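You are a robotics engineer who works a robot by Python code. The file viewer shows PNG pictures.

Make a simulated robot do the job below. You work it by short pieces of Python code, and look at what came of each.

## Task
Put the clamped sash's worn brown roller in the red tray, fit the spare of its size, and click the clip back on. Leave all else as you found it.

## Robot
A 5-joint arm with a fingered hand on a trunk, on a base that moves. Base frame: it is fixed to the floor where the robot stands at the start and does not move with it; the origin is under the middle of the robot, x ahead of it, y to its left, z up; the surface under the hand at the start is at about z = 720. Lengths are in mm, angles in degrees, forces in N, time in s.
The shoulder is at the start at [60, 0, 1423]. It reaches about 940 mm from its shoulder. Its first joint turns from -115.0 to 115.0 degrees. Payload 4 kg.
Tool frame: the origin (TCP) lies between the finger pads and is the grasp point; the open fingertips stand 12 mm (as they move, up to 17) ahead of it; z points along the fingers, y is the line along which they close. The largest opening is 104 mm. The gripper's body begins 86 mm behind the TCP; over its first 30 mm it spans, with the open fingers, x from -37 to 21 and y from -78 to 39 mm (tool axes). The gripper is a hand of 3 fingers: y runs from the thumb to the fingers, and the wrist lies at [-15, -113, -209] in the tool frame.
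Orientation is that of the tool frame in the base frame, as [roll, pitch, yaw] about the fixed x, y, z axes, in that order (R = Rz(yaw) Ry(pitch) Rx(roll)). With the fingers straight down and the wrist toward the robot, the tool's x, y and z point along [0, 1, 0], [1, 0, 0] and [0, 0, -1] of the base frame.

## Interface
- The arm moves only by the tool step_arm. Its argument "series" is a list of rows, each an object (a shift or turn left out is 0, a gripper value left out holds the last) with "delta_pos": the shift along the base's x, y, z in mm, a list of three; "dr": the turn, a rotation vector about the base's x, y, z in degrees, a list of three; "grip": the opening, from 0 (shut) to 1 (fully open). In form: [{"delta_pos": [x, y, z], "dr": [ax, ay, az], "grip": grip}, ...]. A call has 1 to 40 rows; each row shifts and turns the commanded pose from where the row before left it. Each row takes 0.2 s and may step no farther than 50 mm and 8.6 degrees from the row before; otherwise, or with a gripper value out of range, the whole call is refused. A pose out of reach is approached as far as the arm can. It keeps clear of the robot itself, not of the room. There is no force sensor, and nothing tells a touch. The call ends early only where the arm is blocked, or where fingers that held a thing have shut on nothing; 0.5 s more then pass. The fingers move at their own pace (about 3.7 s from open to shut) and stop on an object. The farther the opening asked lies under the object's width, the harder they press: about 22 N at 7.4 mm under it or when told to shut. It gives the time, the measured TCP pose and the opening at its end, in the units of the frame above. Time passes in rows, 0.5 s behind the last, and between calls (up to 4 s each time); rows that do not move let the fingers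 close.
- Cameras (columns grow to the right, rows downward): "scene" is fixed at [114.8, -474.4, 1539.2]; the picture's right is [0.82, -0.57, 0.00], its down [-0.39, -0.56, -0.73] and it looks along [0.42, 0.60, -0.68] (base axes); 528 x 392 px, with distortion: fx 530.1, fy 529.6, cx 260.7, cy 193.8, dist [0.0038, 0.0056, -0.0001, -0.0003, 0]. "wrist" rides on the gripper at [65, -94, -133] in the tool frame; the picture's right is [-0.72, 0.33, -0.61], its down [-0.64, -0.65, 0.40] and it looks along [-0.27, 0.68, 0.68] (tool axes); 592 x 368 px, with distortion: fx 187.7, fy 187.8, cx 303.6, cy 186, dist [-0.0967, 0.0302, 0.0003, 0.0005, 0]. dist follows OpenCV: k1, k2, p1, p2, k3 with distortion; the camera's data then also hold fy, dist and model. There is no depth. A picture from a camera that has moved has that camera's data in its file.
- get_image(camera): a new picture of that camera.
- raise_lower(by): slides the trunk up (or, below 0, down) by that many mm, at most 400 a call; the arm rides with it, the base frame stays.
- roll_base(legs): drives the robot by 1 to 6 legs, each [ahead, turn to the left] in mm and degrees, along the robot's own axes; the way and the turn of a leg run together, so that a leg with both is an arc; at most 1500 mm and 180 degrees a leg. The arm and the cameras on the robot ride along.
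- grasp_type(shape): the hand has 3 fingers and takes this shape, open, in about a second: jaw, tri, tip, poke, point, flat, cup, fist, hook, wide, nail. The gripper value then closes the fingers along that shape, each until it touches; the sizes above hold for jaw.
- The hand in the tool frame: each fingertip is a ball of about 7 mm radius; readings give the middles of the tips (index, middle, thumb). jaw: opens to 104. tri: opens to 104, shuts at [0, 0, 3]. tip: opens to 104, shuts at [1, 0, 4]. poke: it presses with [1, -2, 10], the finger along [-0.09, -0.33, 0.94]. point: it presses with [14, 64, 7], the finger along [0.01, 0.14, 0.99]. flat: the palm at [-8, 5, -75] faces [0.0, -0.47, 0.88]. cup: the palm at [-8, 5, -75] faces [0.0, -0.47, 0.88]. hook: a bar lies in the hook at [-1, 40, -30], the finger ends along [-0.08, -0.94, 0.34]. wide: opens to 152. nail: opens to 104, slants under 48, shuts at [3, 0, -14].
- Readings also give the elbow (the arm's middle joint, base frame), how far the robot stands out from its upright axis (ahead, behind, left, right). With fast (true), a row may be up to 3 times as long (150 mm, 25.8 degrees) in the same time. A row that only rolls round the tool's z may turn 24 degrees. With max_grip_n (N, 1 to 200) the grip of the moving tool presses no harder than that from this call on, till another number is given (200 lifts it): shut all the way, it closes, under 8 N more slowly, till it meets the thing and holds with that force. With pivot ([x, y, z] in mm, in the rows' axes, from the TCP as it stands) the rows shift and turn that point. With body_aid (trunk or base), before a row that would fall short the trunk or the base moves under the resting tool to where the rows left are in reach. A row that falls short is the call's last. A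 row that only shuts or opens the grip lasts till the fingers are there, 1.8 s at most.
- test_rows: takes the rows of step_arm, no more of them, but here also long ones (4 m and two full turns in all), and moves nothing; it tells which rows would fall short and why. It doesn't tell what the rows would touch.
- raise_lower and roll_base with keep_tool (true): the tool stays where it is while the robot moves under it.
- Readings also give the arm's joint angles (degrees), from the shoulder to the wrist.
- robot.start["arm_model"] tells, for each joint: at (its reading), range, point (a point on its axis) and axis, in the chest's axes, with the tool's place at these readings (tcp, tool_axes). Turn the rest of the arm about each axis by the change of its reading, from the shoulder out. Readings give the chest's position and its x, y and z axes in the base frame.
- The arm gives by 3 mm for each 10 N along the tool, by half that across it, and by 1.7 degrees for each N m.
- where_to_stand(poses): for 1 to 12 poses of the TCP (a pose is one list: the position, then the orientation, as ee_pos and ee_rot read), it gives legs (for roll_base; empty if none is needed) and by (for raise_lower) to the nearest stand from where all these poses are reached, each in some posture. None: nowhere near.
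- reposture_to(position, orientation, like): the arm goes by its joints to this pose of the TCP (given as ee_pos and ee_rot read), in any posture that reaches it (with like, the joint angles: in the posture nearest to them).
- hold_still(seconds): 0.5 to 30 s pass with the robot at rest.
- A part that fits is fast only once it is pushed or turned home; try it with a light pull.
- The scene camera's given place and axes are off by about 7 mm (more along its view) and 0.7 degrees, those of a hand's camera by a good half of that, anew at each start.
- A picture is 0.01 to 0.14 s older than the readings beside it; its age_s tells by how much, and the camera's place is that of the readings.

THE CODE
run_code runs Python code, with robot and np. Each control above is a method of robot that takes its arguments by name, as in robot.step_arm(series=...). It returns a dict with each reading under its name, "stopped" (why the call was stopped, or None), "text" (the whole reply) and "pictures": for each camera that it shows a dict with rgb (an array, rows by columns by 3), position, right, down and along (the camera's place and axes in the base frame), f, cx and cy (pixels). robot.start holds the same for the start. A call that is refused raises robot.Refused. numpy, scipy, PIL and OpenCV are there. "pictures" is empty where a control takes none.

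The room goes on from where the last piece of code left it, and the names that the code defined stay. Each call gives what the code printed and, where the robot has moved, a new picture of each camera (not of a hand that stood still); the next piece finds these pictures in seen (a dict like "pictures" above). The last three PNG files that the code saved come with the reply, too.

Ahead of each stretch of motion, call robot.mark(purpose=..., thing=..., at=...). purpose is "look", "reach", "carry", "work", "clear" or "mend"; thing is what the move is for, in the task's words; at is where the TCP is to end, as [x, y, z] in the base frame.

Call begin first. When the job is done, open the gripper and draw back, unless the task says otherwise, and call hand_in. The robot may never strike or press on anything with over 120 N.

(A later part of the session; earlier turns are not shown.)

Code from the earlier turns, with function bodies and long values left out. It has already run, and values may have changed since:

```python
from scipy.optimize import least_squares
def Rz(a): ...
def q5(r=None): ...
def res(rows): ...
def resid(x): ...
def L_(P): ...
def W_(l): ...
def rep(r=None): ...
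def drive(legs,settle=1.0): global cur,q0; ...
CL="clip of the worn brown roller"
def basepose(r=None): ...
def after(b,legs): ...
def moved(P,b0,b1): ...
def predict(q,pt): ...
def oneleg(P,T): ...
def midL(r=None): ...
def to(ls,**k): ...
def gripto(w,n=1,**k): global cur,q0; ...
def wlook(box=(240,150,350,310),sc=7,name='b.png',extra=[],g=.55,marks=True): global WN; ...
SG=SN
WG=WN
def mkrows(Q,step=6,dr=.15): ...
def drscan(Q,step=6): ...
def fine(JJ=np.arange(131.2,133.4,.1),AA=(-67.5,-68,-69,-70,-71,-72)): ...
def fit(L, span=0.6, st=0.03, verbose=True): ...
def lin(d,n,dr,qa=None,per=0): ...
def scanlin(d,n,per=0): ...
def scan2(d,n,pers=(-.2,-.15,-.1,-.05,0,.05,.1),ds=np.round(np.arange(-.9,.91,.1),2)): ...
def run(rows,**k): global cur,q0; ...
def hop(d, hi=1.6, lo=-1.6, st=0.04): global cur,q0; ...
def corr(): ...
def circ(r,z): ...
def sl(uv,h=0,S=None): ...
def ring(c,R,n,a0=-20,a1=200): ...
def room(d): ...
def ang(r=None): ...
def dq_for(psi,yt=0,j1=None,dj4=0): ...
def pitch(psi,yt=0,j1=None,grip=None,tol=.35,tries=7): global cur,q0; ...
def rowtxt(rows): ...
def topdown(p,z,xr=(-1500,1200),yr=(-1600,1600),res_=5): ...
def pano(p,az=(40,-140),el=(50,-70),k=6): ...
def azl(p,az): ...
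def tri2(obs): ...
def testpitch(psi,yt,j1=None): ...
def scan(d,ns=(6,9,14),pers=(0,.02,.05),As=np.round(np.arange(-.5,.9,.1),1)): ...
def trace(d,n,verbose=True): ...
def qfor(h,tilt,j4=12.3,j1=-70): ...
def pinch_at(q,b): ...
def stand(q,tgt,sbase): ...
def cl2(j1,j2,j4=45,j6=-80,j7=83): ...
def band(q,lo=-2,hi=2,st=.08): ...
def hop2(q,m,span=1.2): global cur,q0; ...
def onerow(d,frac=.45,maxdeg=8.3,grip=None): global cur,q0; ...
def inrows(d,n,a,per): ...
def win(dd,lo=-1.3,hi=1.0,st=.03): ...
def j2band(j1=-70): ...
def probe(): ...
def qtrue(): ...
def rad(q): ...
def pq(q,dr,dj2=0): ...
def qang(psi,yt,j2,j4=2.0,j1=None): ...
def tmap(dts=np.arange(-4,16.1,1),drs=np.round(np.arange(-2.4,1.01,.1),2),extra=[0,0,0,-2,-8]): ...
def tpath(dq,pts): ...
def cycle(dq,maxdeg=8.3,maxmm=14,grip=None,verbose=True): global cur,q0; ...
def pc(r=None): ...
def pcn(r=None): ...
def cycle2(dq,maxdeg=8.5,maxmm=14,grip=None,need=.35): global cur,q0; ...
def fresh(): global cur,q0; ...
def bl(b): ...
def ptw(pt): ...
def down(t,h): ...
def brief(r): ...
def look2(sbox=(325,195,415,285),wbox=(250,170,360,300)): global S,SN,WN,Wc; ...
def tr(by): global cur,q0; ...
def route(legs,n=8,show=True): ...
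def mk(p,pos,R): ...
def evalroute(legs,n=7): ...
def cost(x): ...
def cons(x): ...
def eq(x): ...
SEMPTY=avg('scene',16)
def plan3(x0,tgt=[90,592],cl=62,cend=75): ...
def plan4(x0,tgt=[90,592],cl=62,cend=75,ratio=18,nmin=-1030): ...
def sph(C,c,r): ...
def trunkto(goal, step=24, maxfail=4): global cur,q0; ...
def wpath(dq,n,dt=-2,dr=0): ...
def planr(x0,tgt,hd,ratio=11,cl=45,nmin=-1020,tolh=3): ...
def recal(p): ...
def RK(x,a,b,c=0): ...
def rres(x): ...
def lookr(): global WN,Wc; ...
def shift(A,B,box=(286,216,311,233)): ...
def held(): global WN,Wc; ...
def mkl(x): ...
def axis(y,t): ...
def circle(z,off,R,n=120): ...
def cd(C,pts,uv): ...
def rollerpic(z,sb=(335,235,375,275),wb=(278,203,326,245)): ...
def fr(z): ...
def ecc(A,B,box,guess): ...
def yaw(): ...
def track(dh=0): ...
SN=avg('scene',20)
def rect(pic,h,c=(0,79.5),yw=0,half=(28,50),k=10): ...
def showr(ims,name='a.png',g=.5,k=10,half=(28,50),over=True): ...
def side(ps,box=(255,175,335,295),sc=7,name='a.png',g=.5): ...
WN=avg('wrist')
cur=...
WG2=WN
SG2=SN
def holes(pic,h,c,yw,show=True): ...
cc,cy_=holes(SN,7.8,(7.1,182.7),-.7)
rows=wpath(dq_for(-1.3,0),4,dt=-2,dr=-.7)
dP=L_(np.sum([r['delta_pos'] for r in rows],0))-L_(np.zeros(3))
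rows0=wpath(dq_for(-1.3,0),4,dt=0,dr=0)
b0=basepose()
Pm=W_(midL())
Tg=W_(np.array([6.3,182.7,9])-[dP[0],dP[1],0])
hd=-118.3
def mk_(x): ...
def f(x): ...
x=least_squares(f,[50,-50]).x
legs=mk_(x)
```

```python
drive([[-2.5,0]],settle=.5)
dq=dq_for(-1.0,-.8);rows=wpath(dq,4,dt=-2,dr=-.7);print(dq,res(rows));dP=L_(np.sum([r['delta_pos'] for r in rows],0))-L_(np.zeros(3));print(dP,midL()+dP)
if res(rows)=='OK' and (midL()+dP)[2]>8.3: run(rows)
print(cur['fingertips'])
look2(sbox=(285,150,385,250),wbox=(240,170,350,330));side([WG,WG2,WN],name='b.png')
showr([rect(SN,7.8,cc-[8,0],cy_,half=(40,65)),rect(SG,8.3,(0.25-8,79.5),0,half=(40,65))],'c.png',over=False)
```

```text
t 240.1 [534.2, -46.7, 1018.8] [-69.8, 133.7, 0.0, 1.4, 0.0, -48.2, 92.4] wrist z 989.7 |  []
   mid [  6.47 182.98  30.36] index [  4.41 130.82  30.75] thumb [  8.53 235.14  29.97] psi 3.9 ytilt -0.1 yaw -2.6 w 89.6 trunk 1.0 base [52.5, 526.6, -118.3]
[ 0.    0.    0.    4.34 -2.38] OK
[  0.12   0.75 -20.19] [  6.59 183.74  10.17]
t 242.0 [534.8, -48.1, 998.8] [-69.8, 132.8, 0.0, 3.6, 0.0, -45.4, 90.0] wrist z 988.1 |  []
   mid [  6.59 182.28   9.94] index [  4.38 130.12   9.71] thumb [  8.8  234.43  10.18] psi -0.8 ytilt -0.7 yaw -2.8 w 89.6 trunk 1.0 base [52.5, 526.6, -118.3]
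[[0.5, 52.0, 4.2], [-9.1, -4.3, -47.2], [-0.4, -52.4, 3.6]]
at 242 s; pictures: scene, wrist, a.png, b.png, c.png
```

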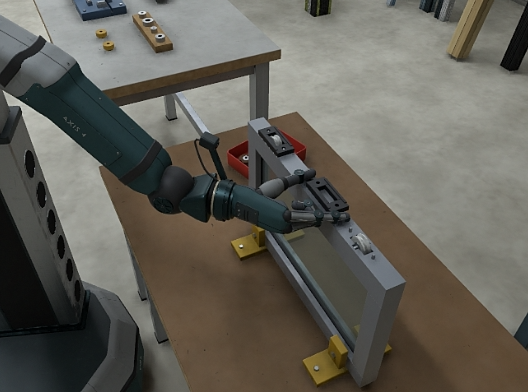

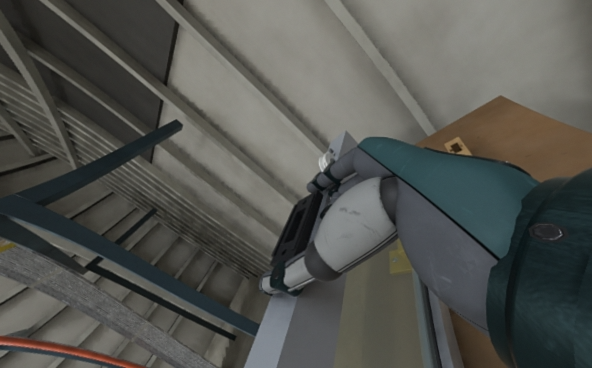

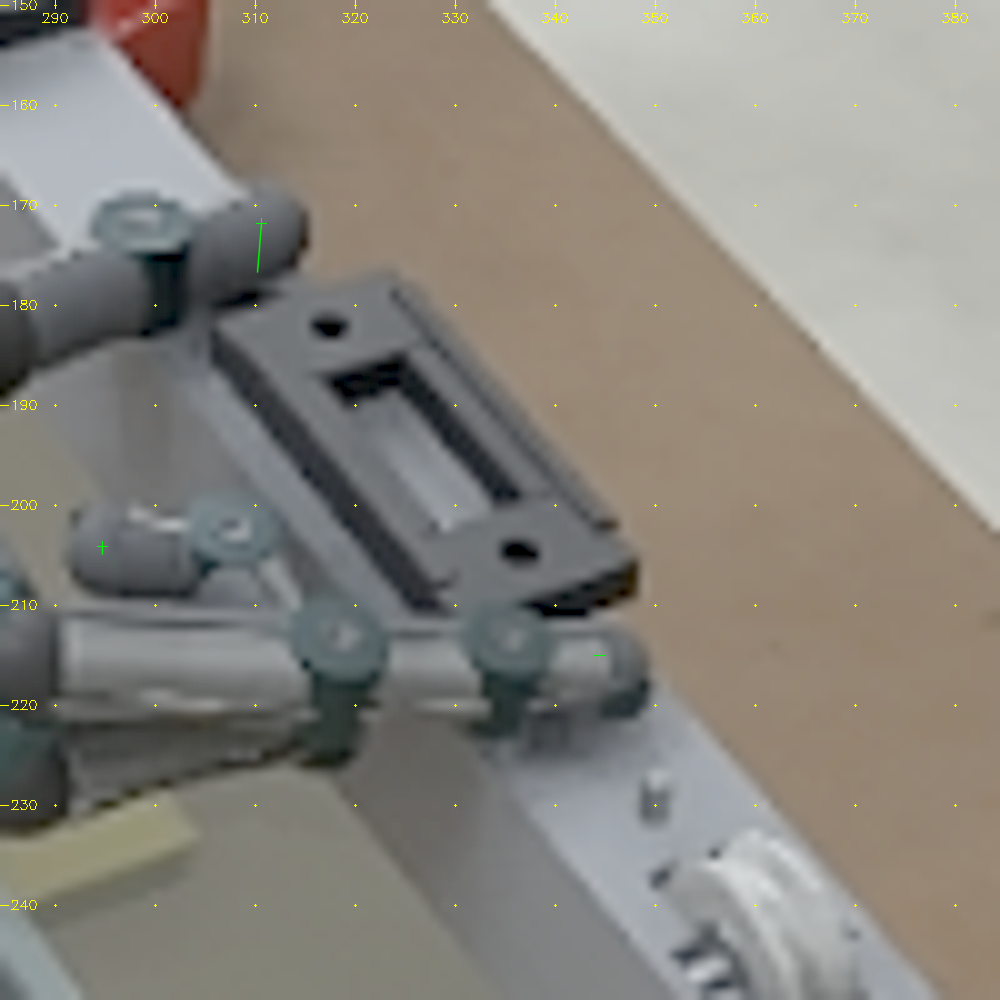

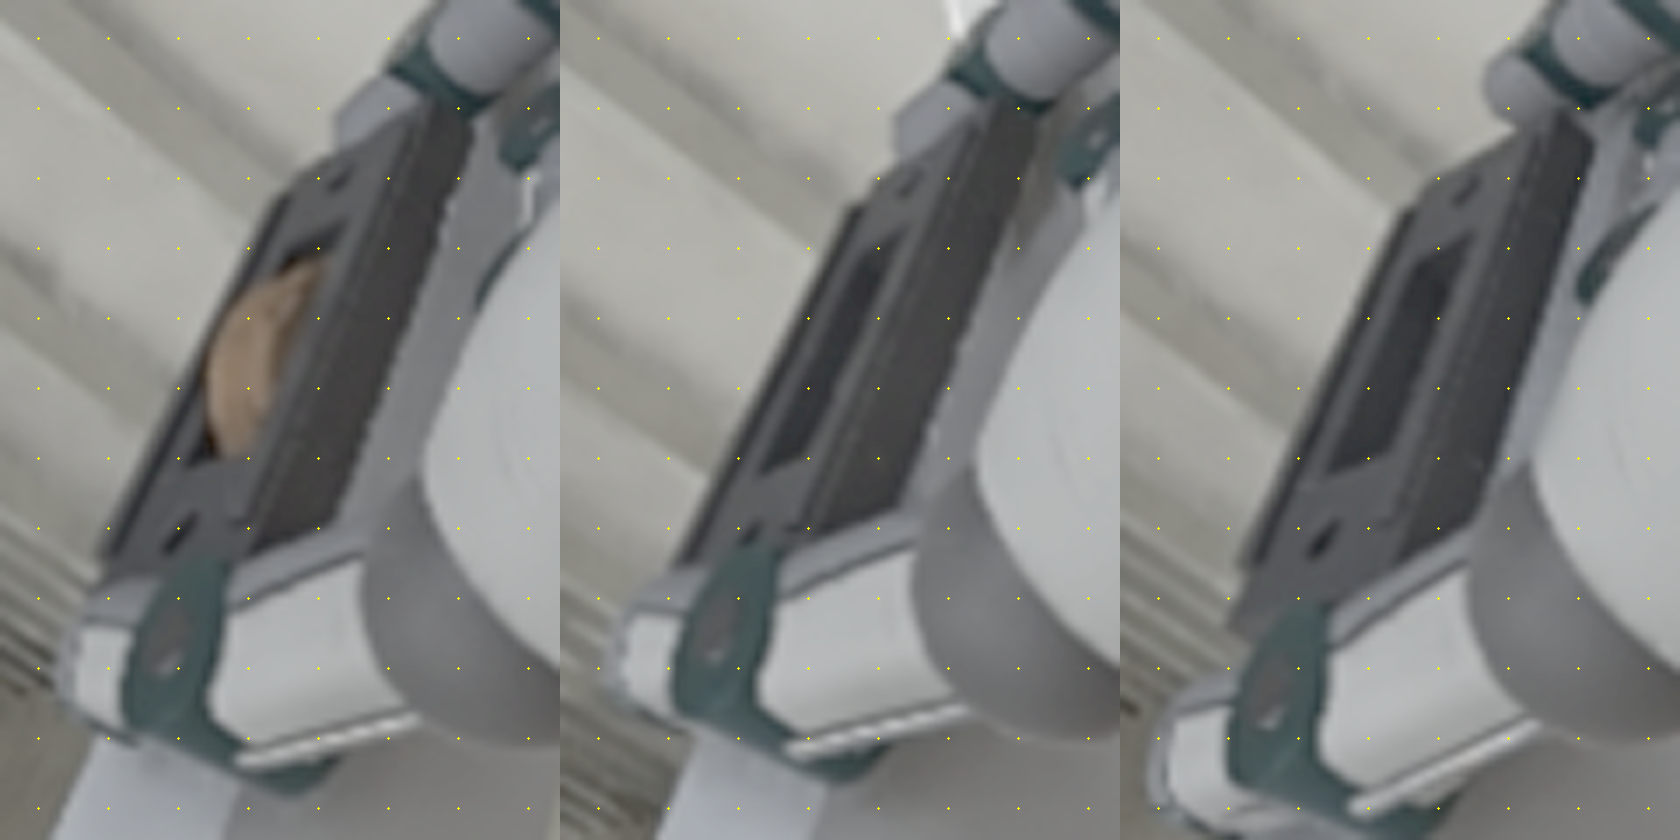

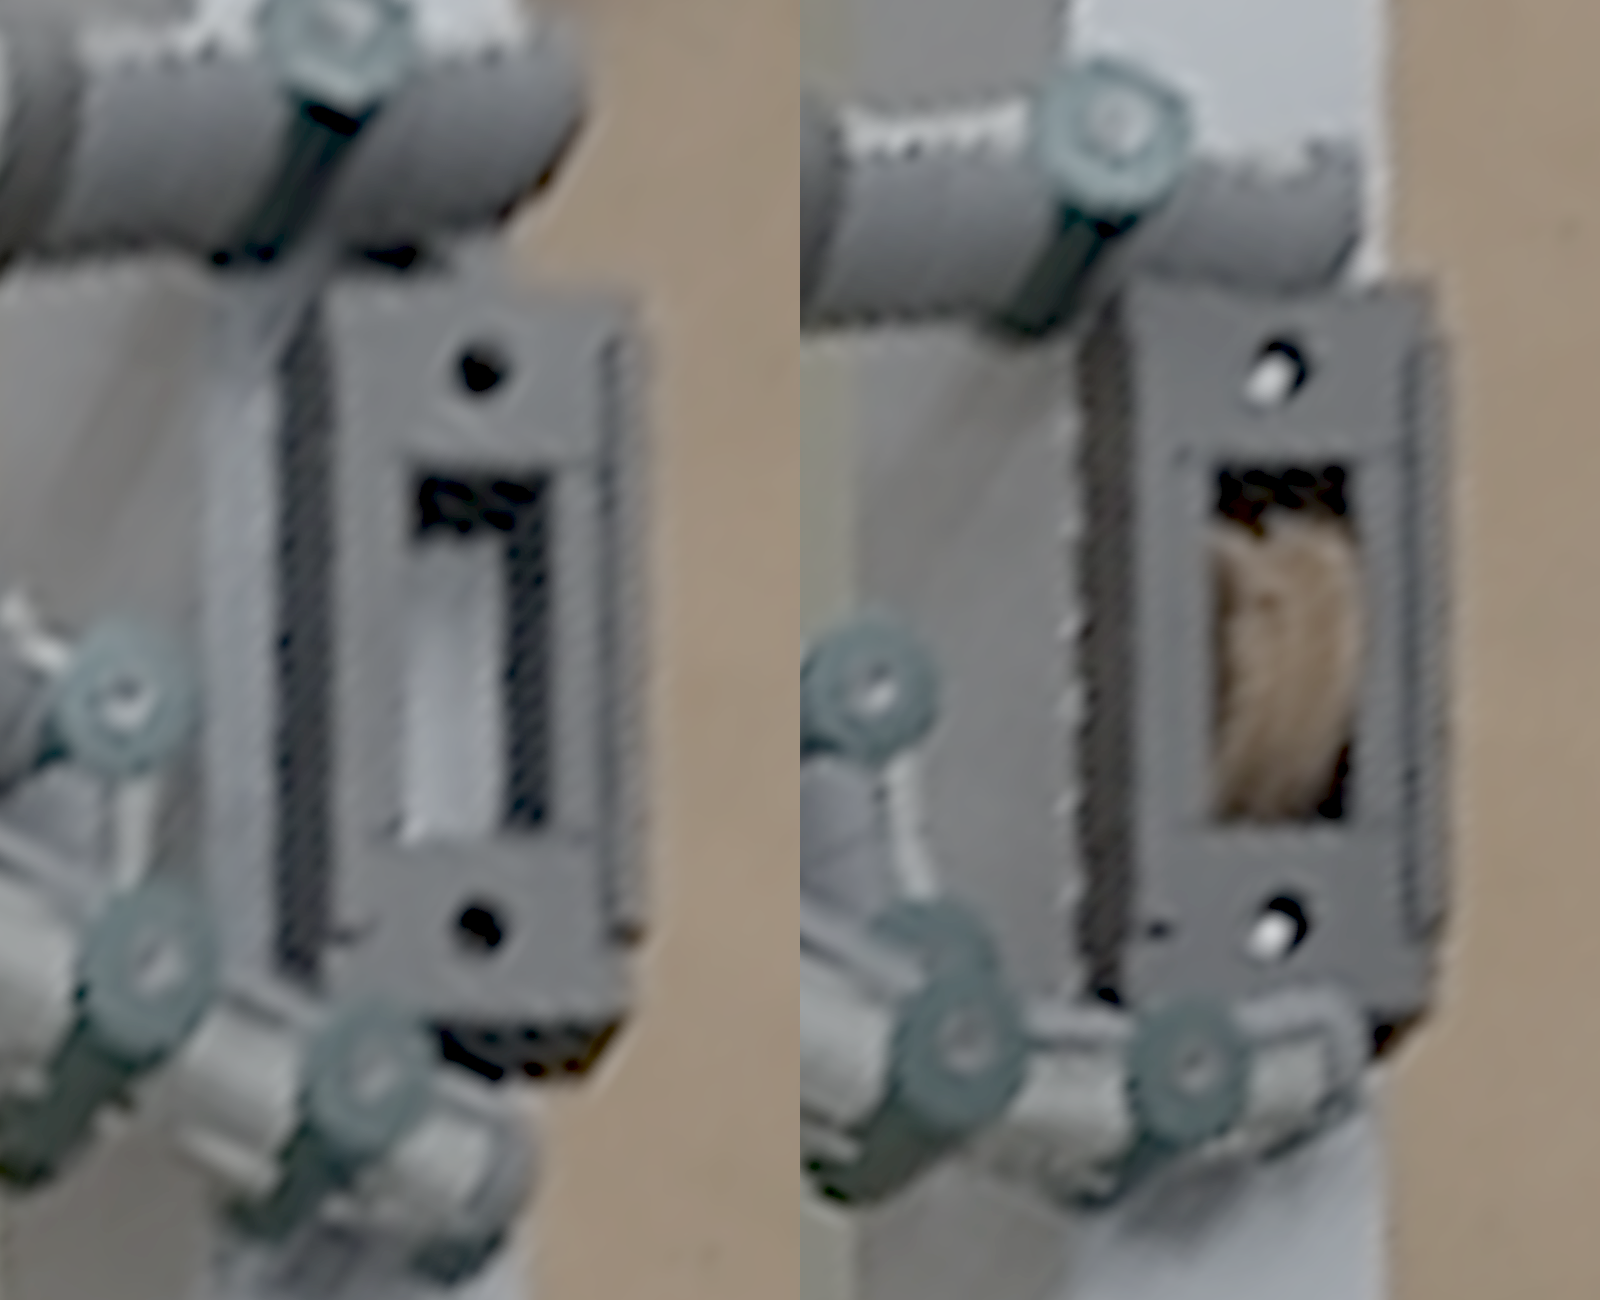

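```python
gripto(80)
tr(-2.5)
cur=robot.hold_still(seconds=.5);q0=q5();rep();print(cur['fingertips'])
look2(sbox=(285,150,385,250),wbox=(240,170,350,330));side([WG,WG2,WN],name='b.png');holes(SN,7.8,cc,cy_)
showr([rect(SN,7.8,cc-[8,0],cy_,half=(40,65)),rect(SG,8.3,(0.25-8,79.5),0,half=(40,65))],'c.png',over=False)
```

```text
t 243.0 [534.9, -48.2, 998.8] [-69.8, 132.8, 0.0, 3.6, 0.0, -45.4, 90.0] wrist z 988.1 |  []
   mid [  6.83 182.69  10.  ] index [  5.14 135.32   9.27] thumb [  8.52 230.06  10.72] psi -0.8 ytilt -0.7 yaw -2.8 w 79.6 trunk 1.0 base [52.5, 526.6, -118.3]
[[0.0, 46.7, 4.6], [-9.1, -4.3, -47.2], [0.2, -48.1, 3.4]]
t 243.8 [537.1, -47.8, 996.7] [-69.8, 133.3, 0.0, 2.4, 0.0, -44.7, 90.0] wrist z 986.0 |  []
   mid [  8.69 183.23   8.3 ] index [  7.25 136.05   7.17] thumb [ 10.12 230.4    9.42] psi -0.8 ytilt -0.7 yaw -2.8 w 79.6 trunk 3.0 base [52.5, 526.6, -118.3]
   closed pinch [  8.33 182.82   2.3 ] middle [  8.2  171.19  -3.36] thumb [  8.47 194.46   7.95] yaw -90.7 tilt -25.9
[[0.0, 46.7, 4.6], [-9.1, -4.3, -47.2], [1.0, -47.7, 2.9]]
   mid [  8.77 183.34   8.2 ] index [  7.34 136.17   7.07] thumb [ 10.21 230.52   9.32] psi -0.8 ytilt -0.7 yaw -2.8 w 76.9 trunk 3.0 base [52.5, 526.6, -118.3]
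[[0.0, 46.7, 4.6], [-9.1, -4.3, -47.2], [1.0, -47.7, 2.9]]
clip [  7.02 182.77] yaw -0.57 len 55.61 [  6.75 154.96] [  7.3  210.57]
at 244 s; pictures: scene, wrist, a.png, b.png, c.png
```

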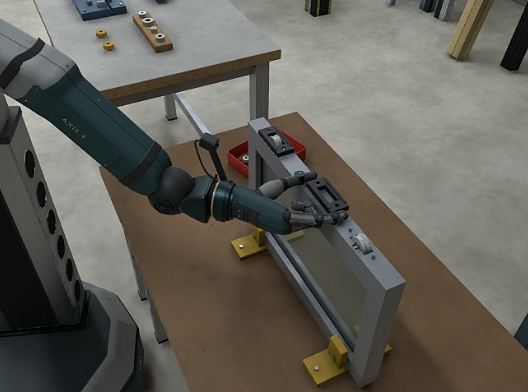

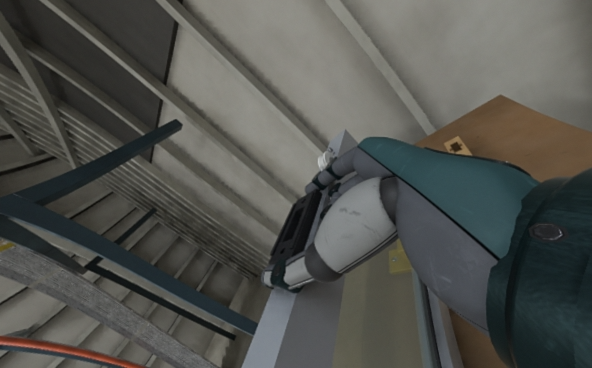

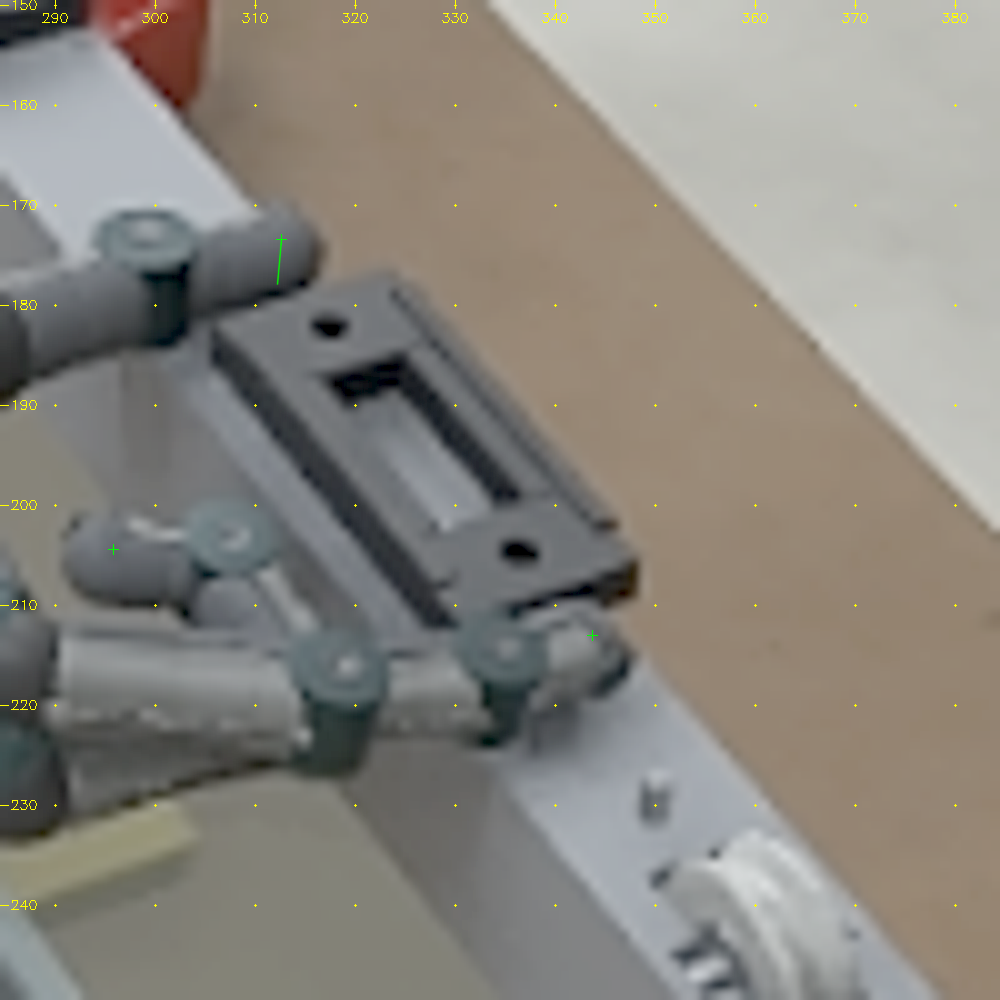

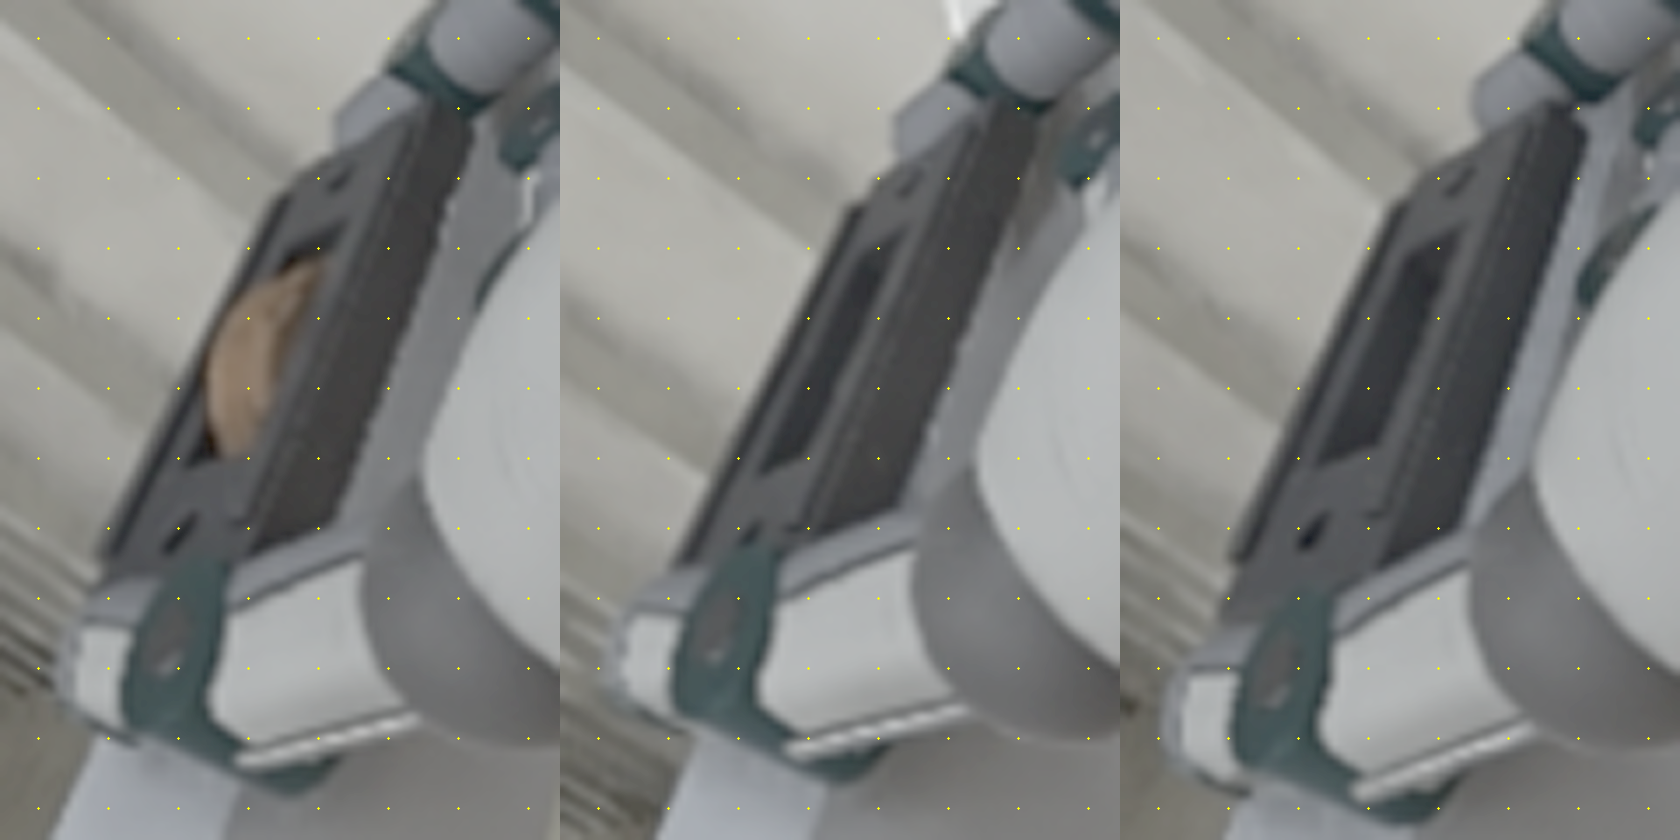

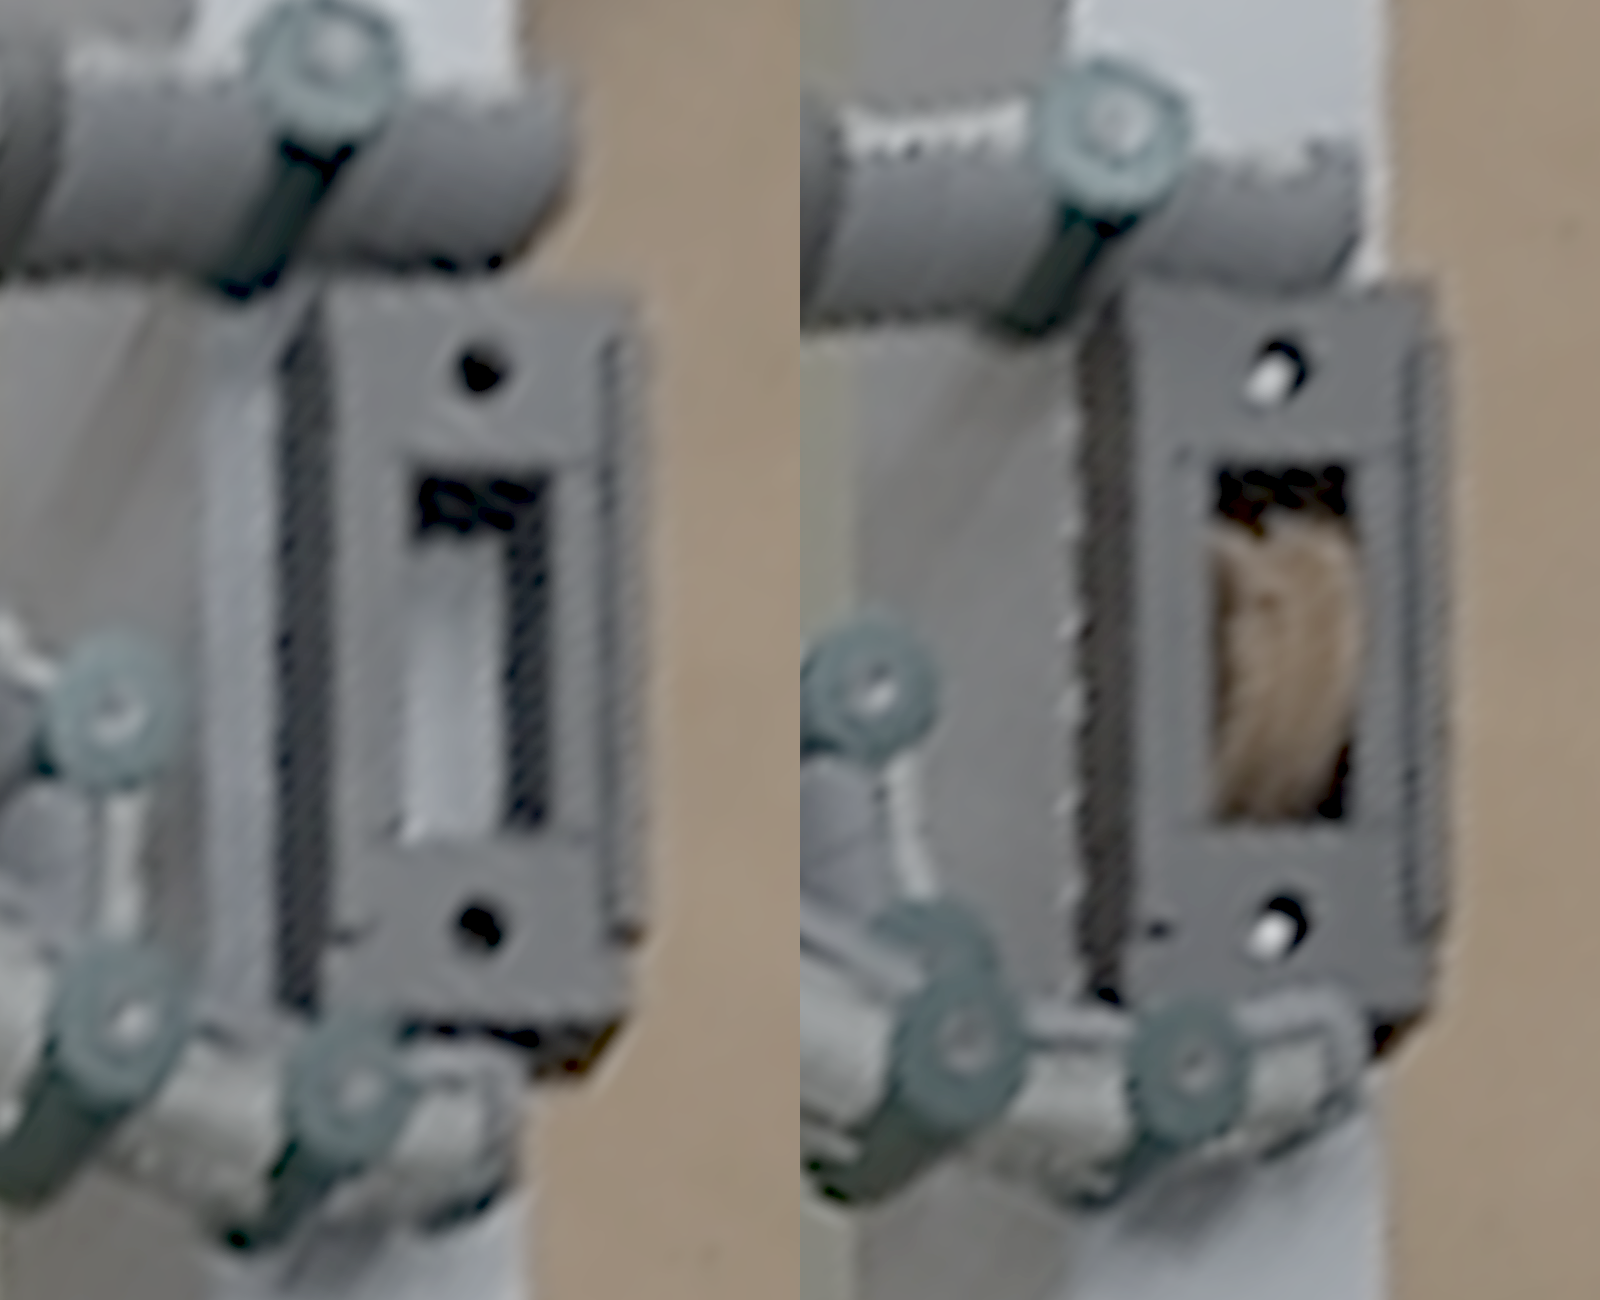

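```python
gripto(62,max_grip_n=7)
for i in range(2):
    cur=robot.hold_still(seconds=.8);q0=q5();rep();print(cur['fingertips'])
look2(sbox=(285,150,385,250),wbox=(240,170,350,330));side([WG,WG2,WN],name='b.png');cc,cy_=holes(SN,7.8,cc,cy_);WG3=WN;SG3=SN;cG3=cur
showr([rect(SN,7.8,cc-[8,0],cy_,half=(40,65)),rect(SG,8.3,(0.25-8,79.5),0,half=(40,65))],'c.png',over=False)
```

```text
t 245.4 [537.2, -48.0, 996.7] [-69.8, 133.3, 0.0, 2.4, 0.0, -44.7, 90.0] wrist z 986.0 |  []
   mid [  9.06 185.04   8.17] index [  7.26 143.48   7.68] thumb [ 10.87 226.6    8.67] psi -0.8 ytilt -0.7 yaw -2.8 w 67.8 trunk 3.0 base [52.5, 526.6, -118.3]
[[0.4, 39.1, 4.1], [-8.1, -3.3, -51.8], [0.3, -44.1, 3.7]]
   mid [  9.06 185.04   8.27] index [  7.26 143.48   7.78] thumb [ 10.87 226.6    8.77] psi -0.8 ytilt -0.7 yaw -2.8 w 67.8 trunk 3.0 base [52.5, 526.6, -118.3]
[[0.4, 39.1, 4.1], [-8.6, -3.1, -57.9], [0.3, -44.1, 3.7]]
   mid [  8.96 184.82   8.38] index [  7.22 143.06   8.24] thumb [ 10.69 226.59   8.51] psi -0.8 ytilt -0.8 yaw -2.7 w 67.9 trunk 3.0 base [52.5, 526.6, -118.3]
[[1.2, 39.5, 4.1], [-8.7, -1.7, -58.0], [0.3, -44.1, 3.7]]
clip [  6.75 184.35] yaw -1.10 len 55.94 [  6.22 156.38] [  7.29 212.31]
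at 247 s; pictures: scene, wrist, a.png, b.png, c.png
```

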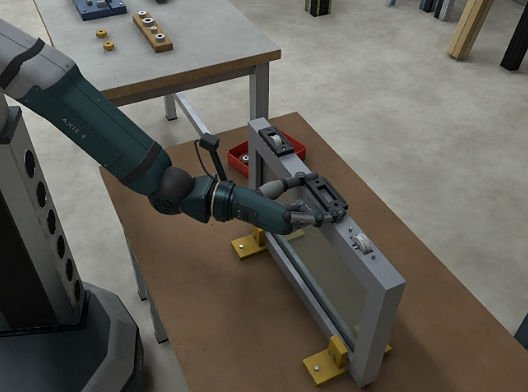

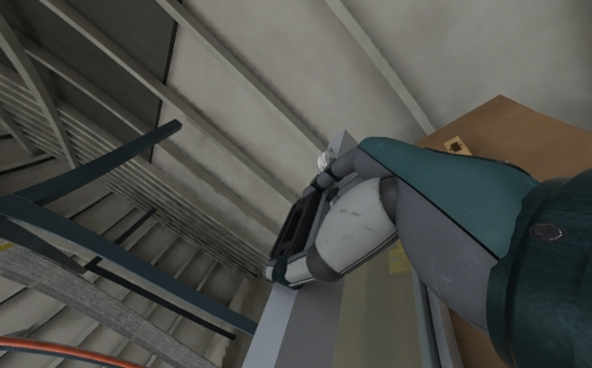

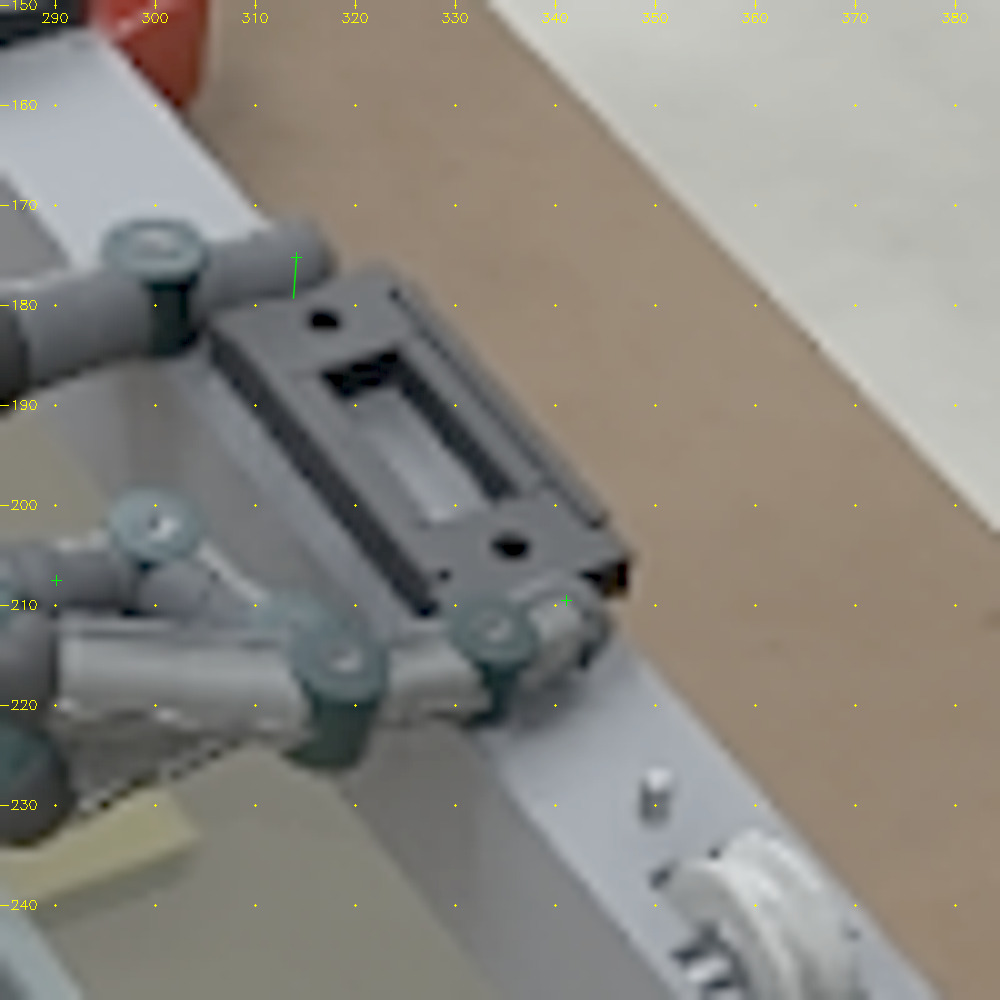

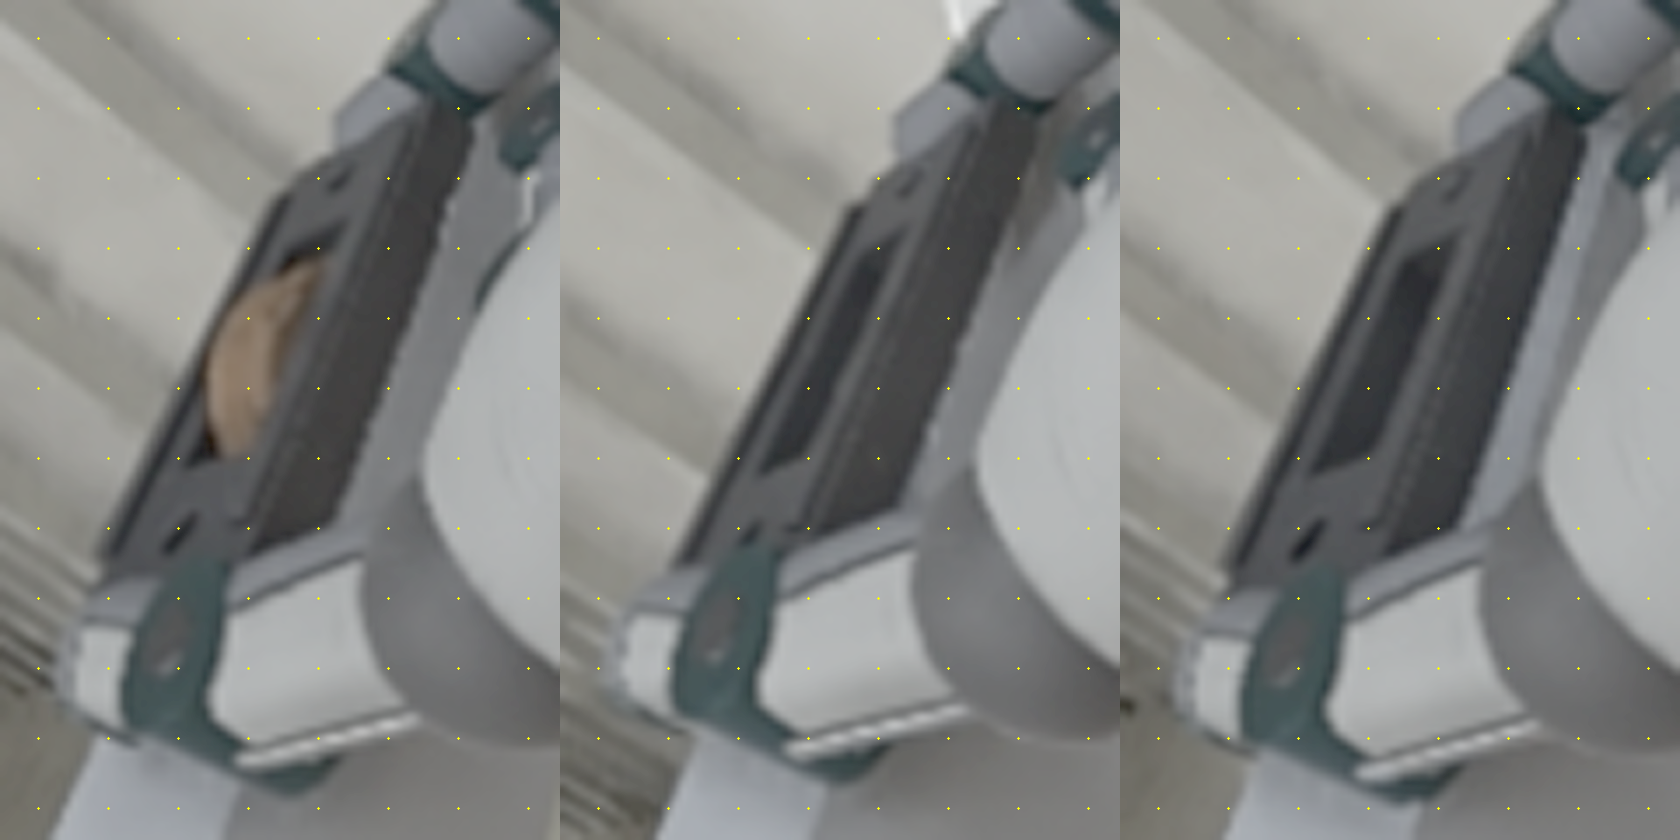

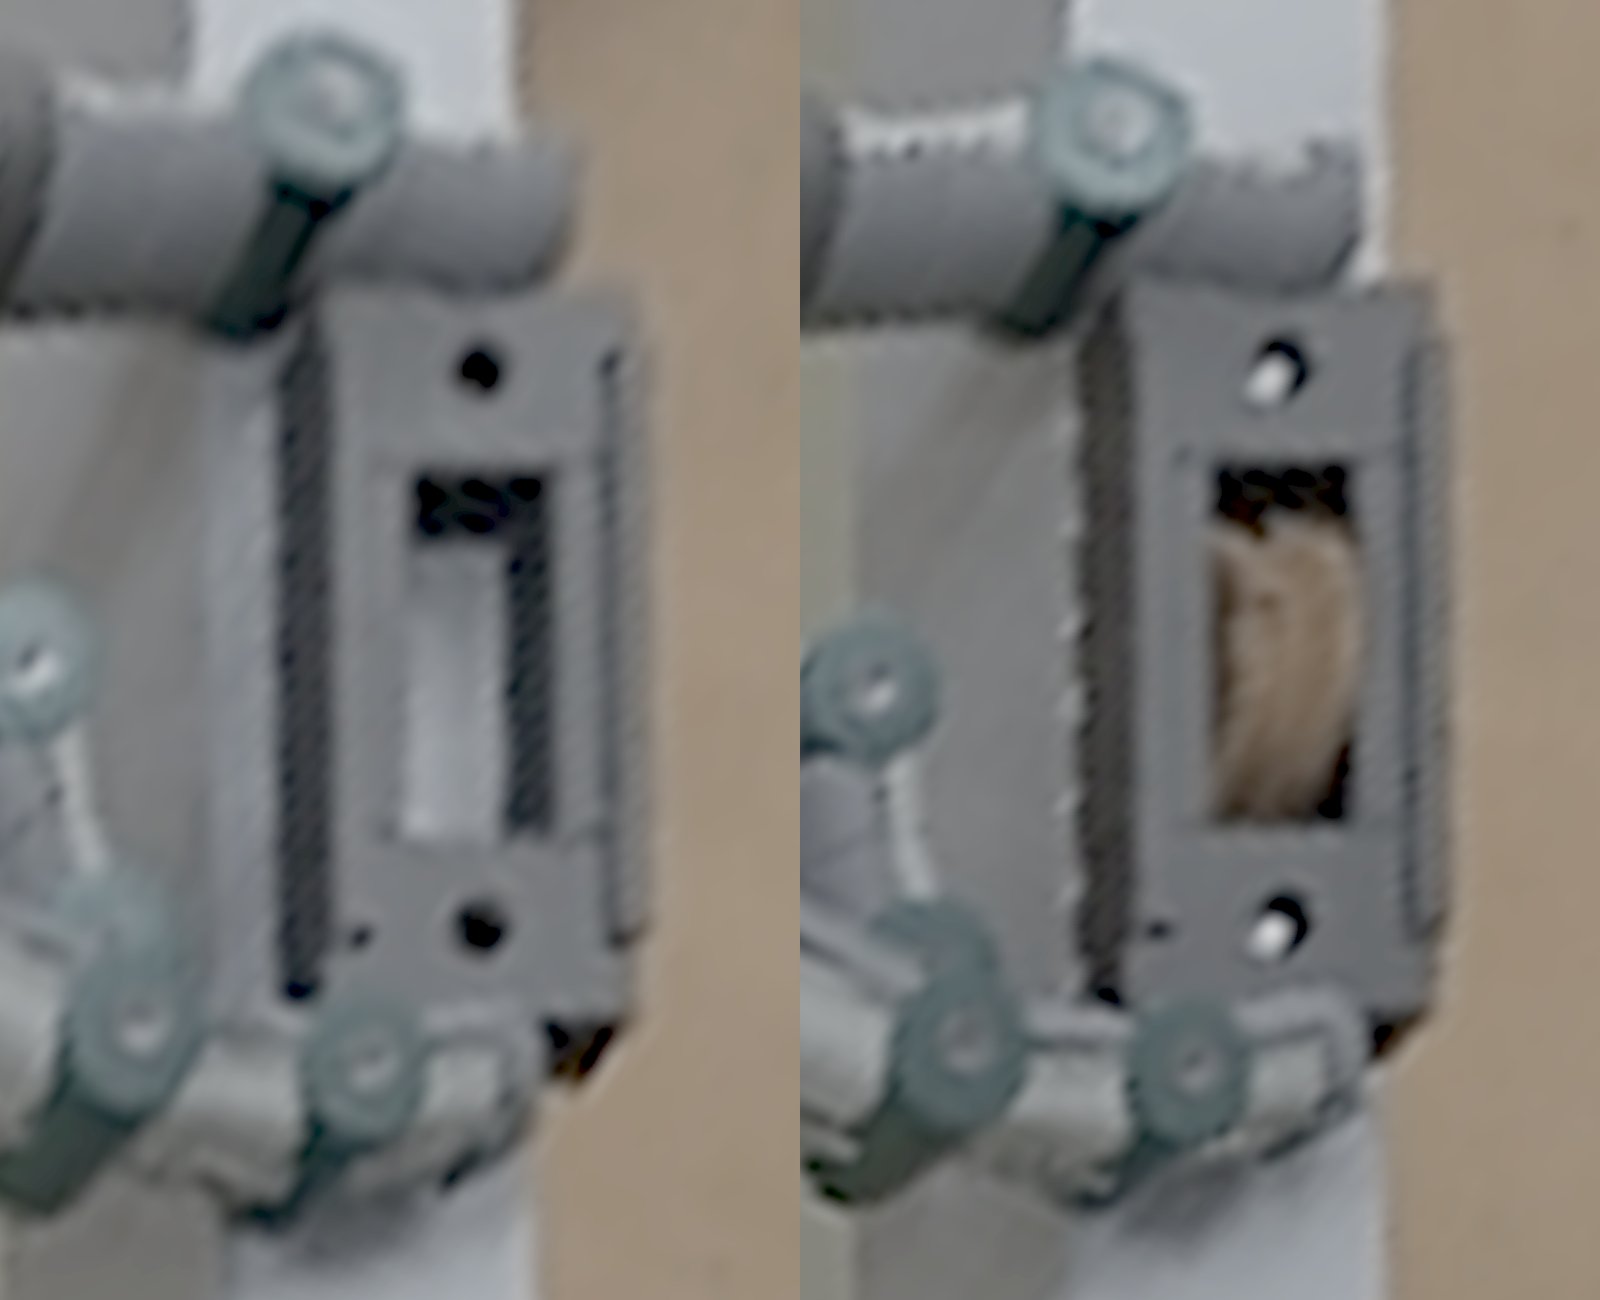

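```python
robot.mark(purpose='carry',thing=CL,at=[float(v) for v in W_(np.array([-3,79.5,9]))])
tr(2.5)
cur=robot.hold_still(seconds=1);q0=q5();rep();print(cur['fingertips'])
look2(sbox=(285,150,385,250),wbox=(240,170,350,330));side([WG,WG3,WN],name='b.png');print(ecc(WG3,WN,(283,215,302,245),np.array([0.,0.])));holes(SN,7.8,cc,cy_)
showr([rect(SN,7.8,cc-[8,0],cy_,half=(40,65)),rect(SG3,7.8,cc-[8,0],cy_,half=(40,65))],'c.png',over=False)
```

```text
t 247.6 [534.3, -47.8, 997.2] [-69.8, 133.4, 0.0, 2.4, 0.0, -44.7, 90.0] wrist z 987.0 |  []
   mid [  6.16 184.59   9.06] index [  4.42 142.82   8.99] thumb [  7.9  226.36   9.12] psi -1.0 ytilt -0.7 yaw -2.7 w 67.9 trunk 1.0 base [52.5, 526.6, -118.3]
   closed pinch [  5.55 182.39   2.79] middle [  5.42 170.76  -2.86] thumb [  5.69 194.03   8.44] yaw -90.7 tilt -25.9
[[1.2, 39.5, 4.1], [-8.7, -1.7, -58.0], [0.3, -44.1, 3.7]]
   mid [  5.83 184.23   8.82] index [  4.68 142.35   8.07] thumb [  6.98 226.12   9.56] psi -0.8 ytilt -0.6 yaw -2.7 w 67.4 trunk 1.0 base [52.5, 526.6, -118.3]
[[-0.2, 40.0, 4.3], [-8.7, -1.7, -58.0], [0.4, -43.8, 2.7]]
(array([0.31, 0.72]), 0.9969210849050915)
clip [  6.78 185.67] yaw -0.36 len 55.37 [  6.6  157.98] [  6.95 213.35]
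at 249 s; pictures: scene, wrist, a.png, b.png, c.png
```

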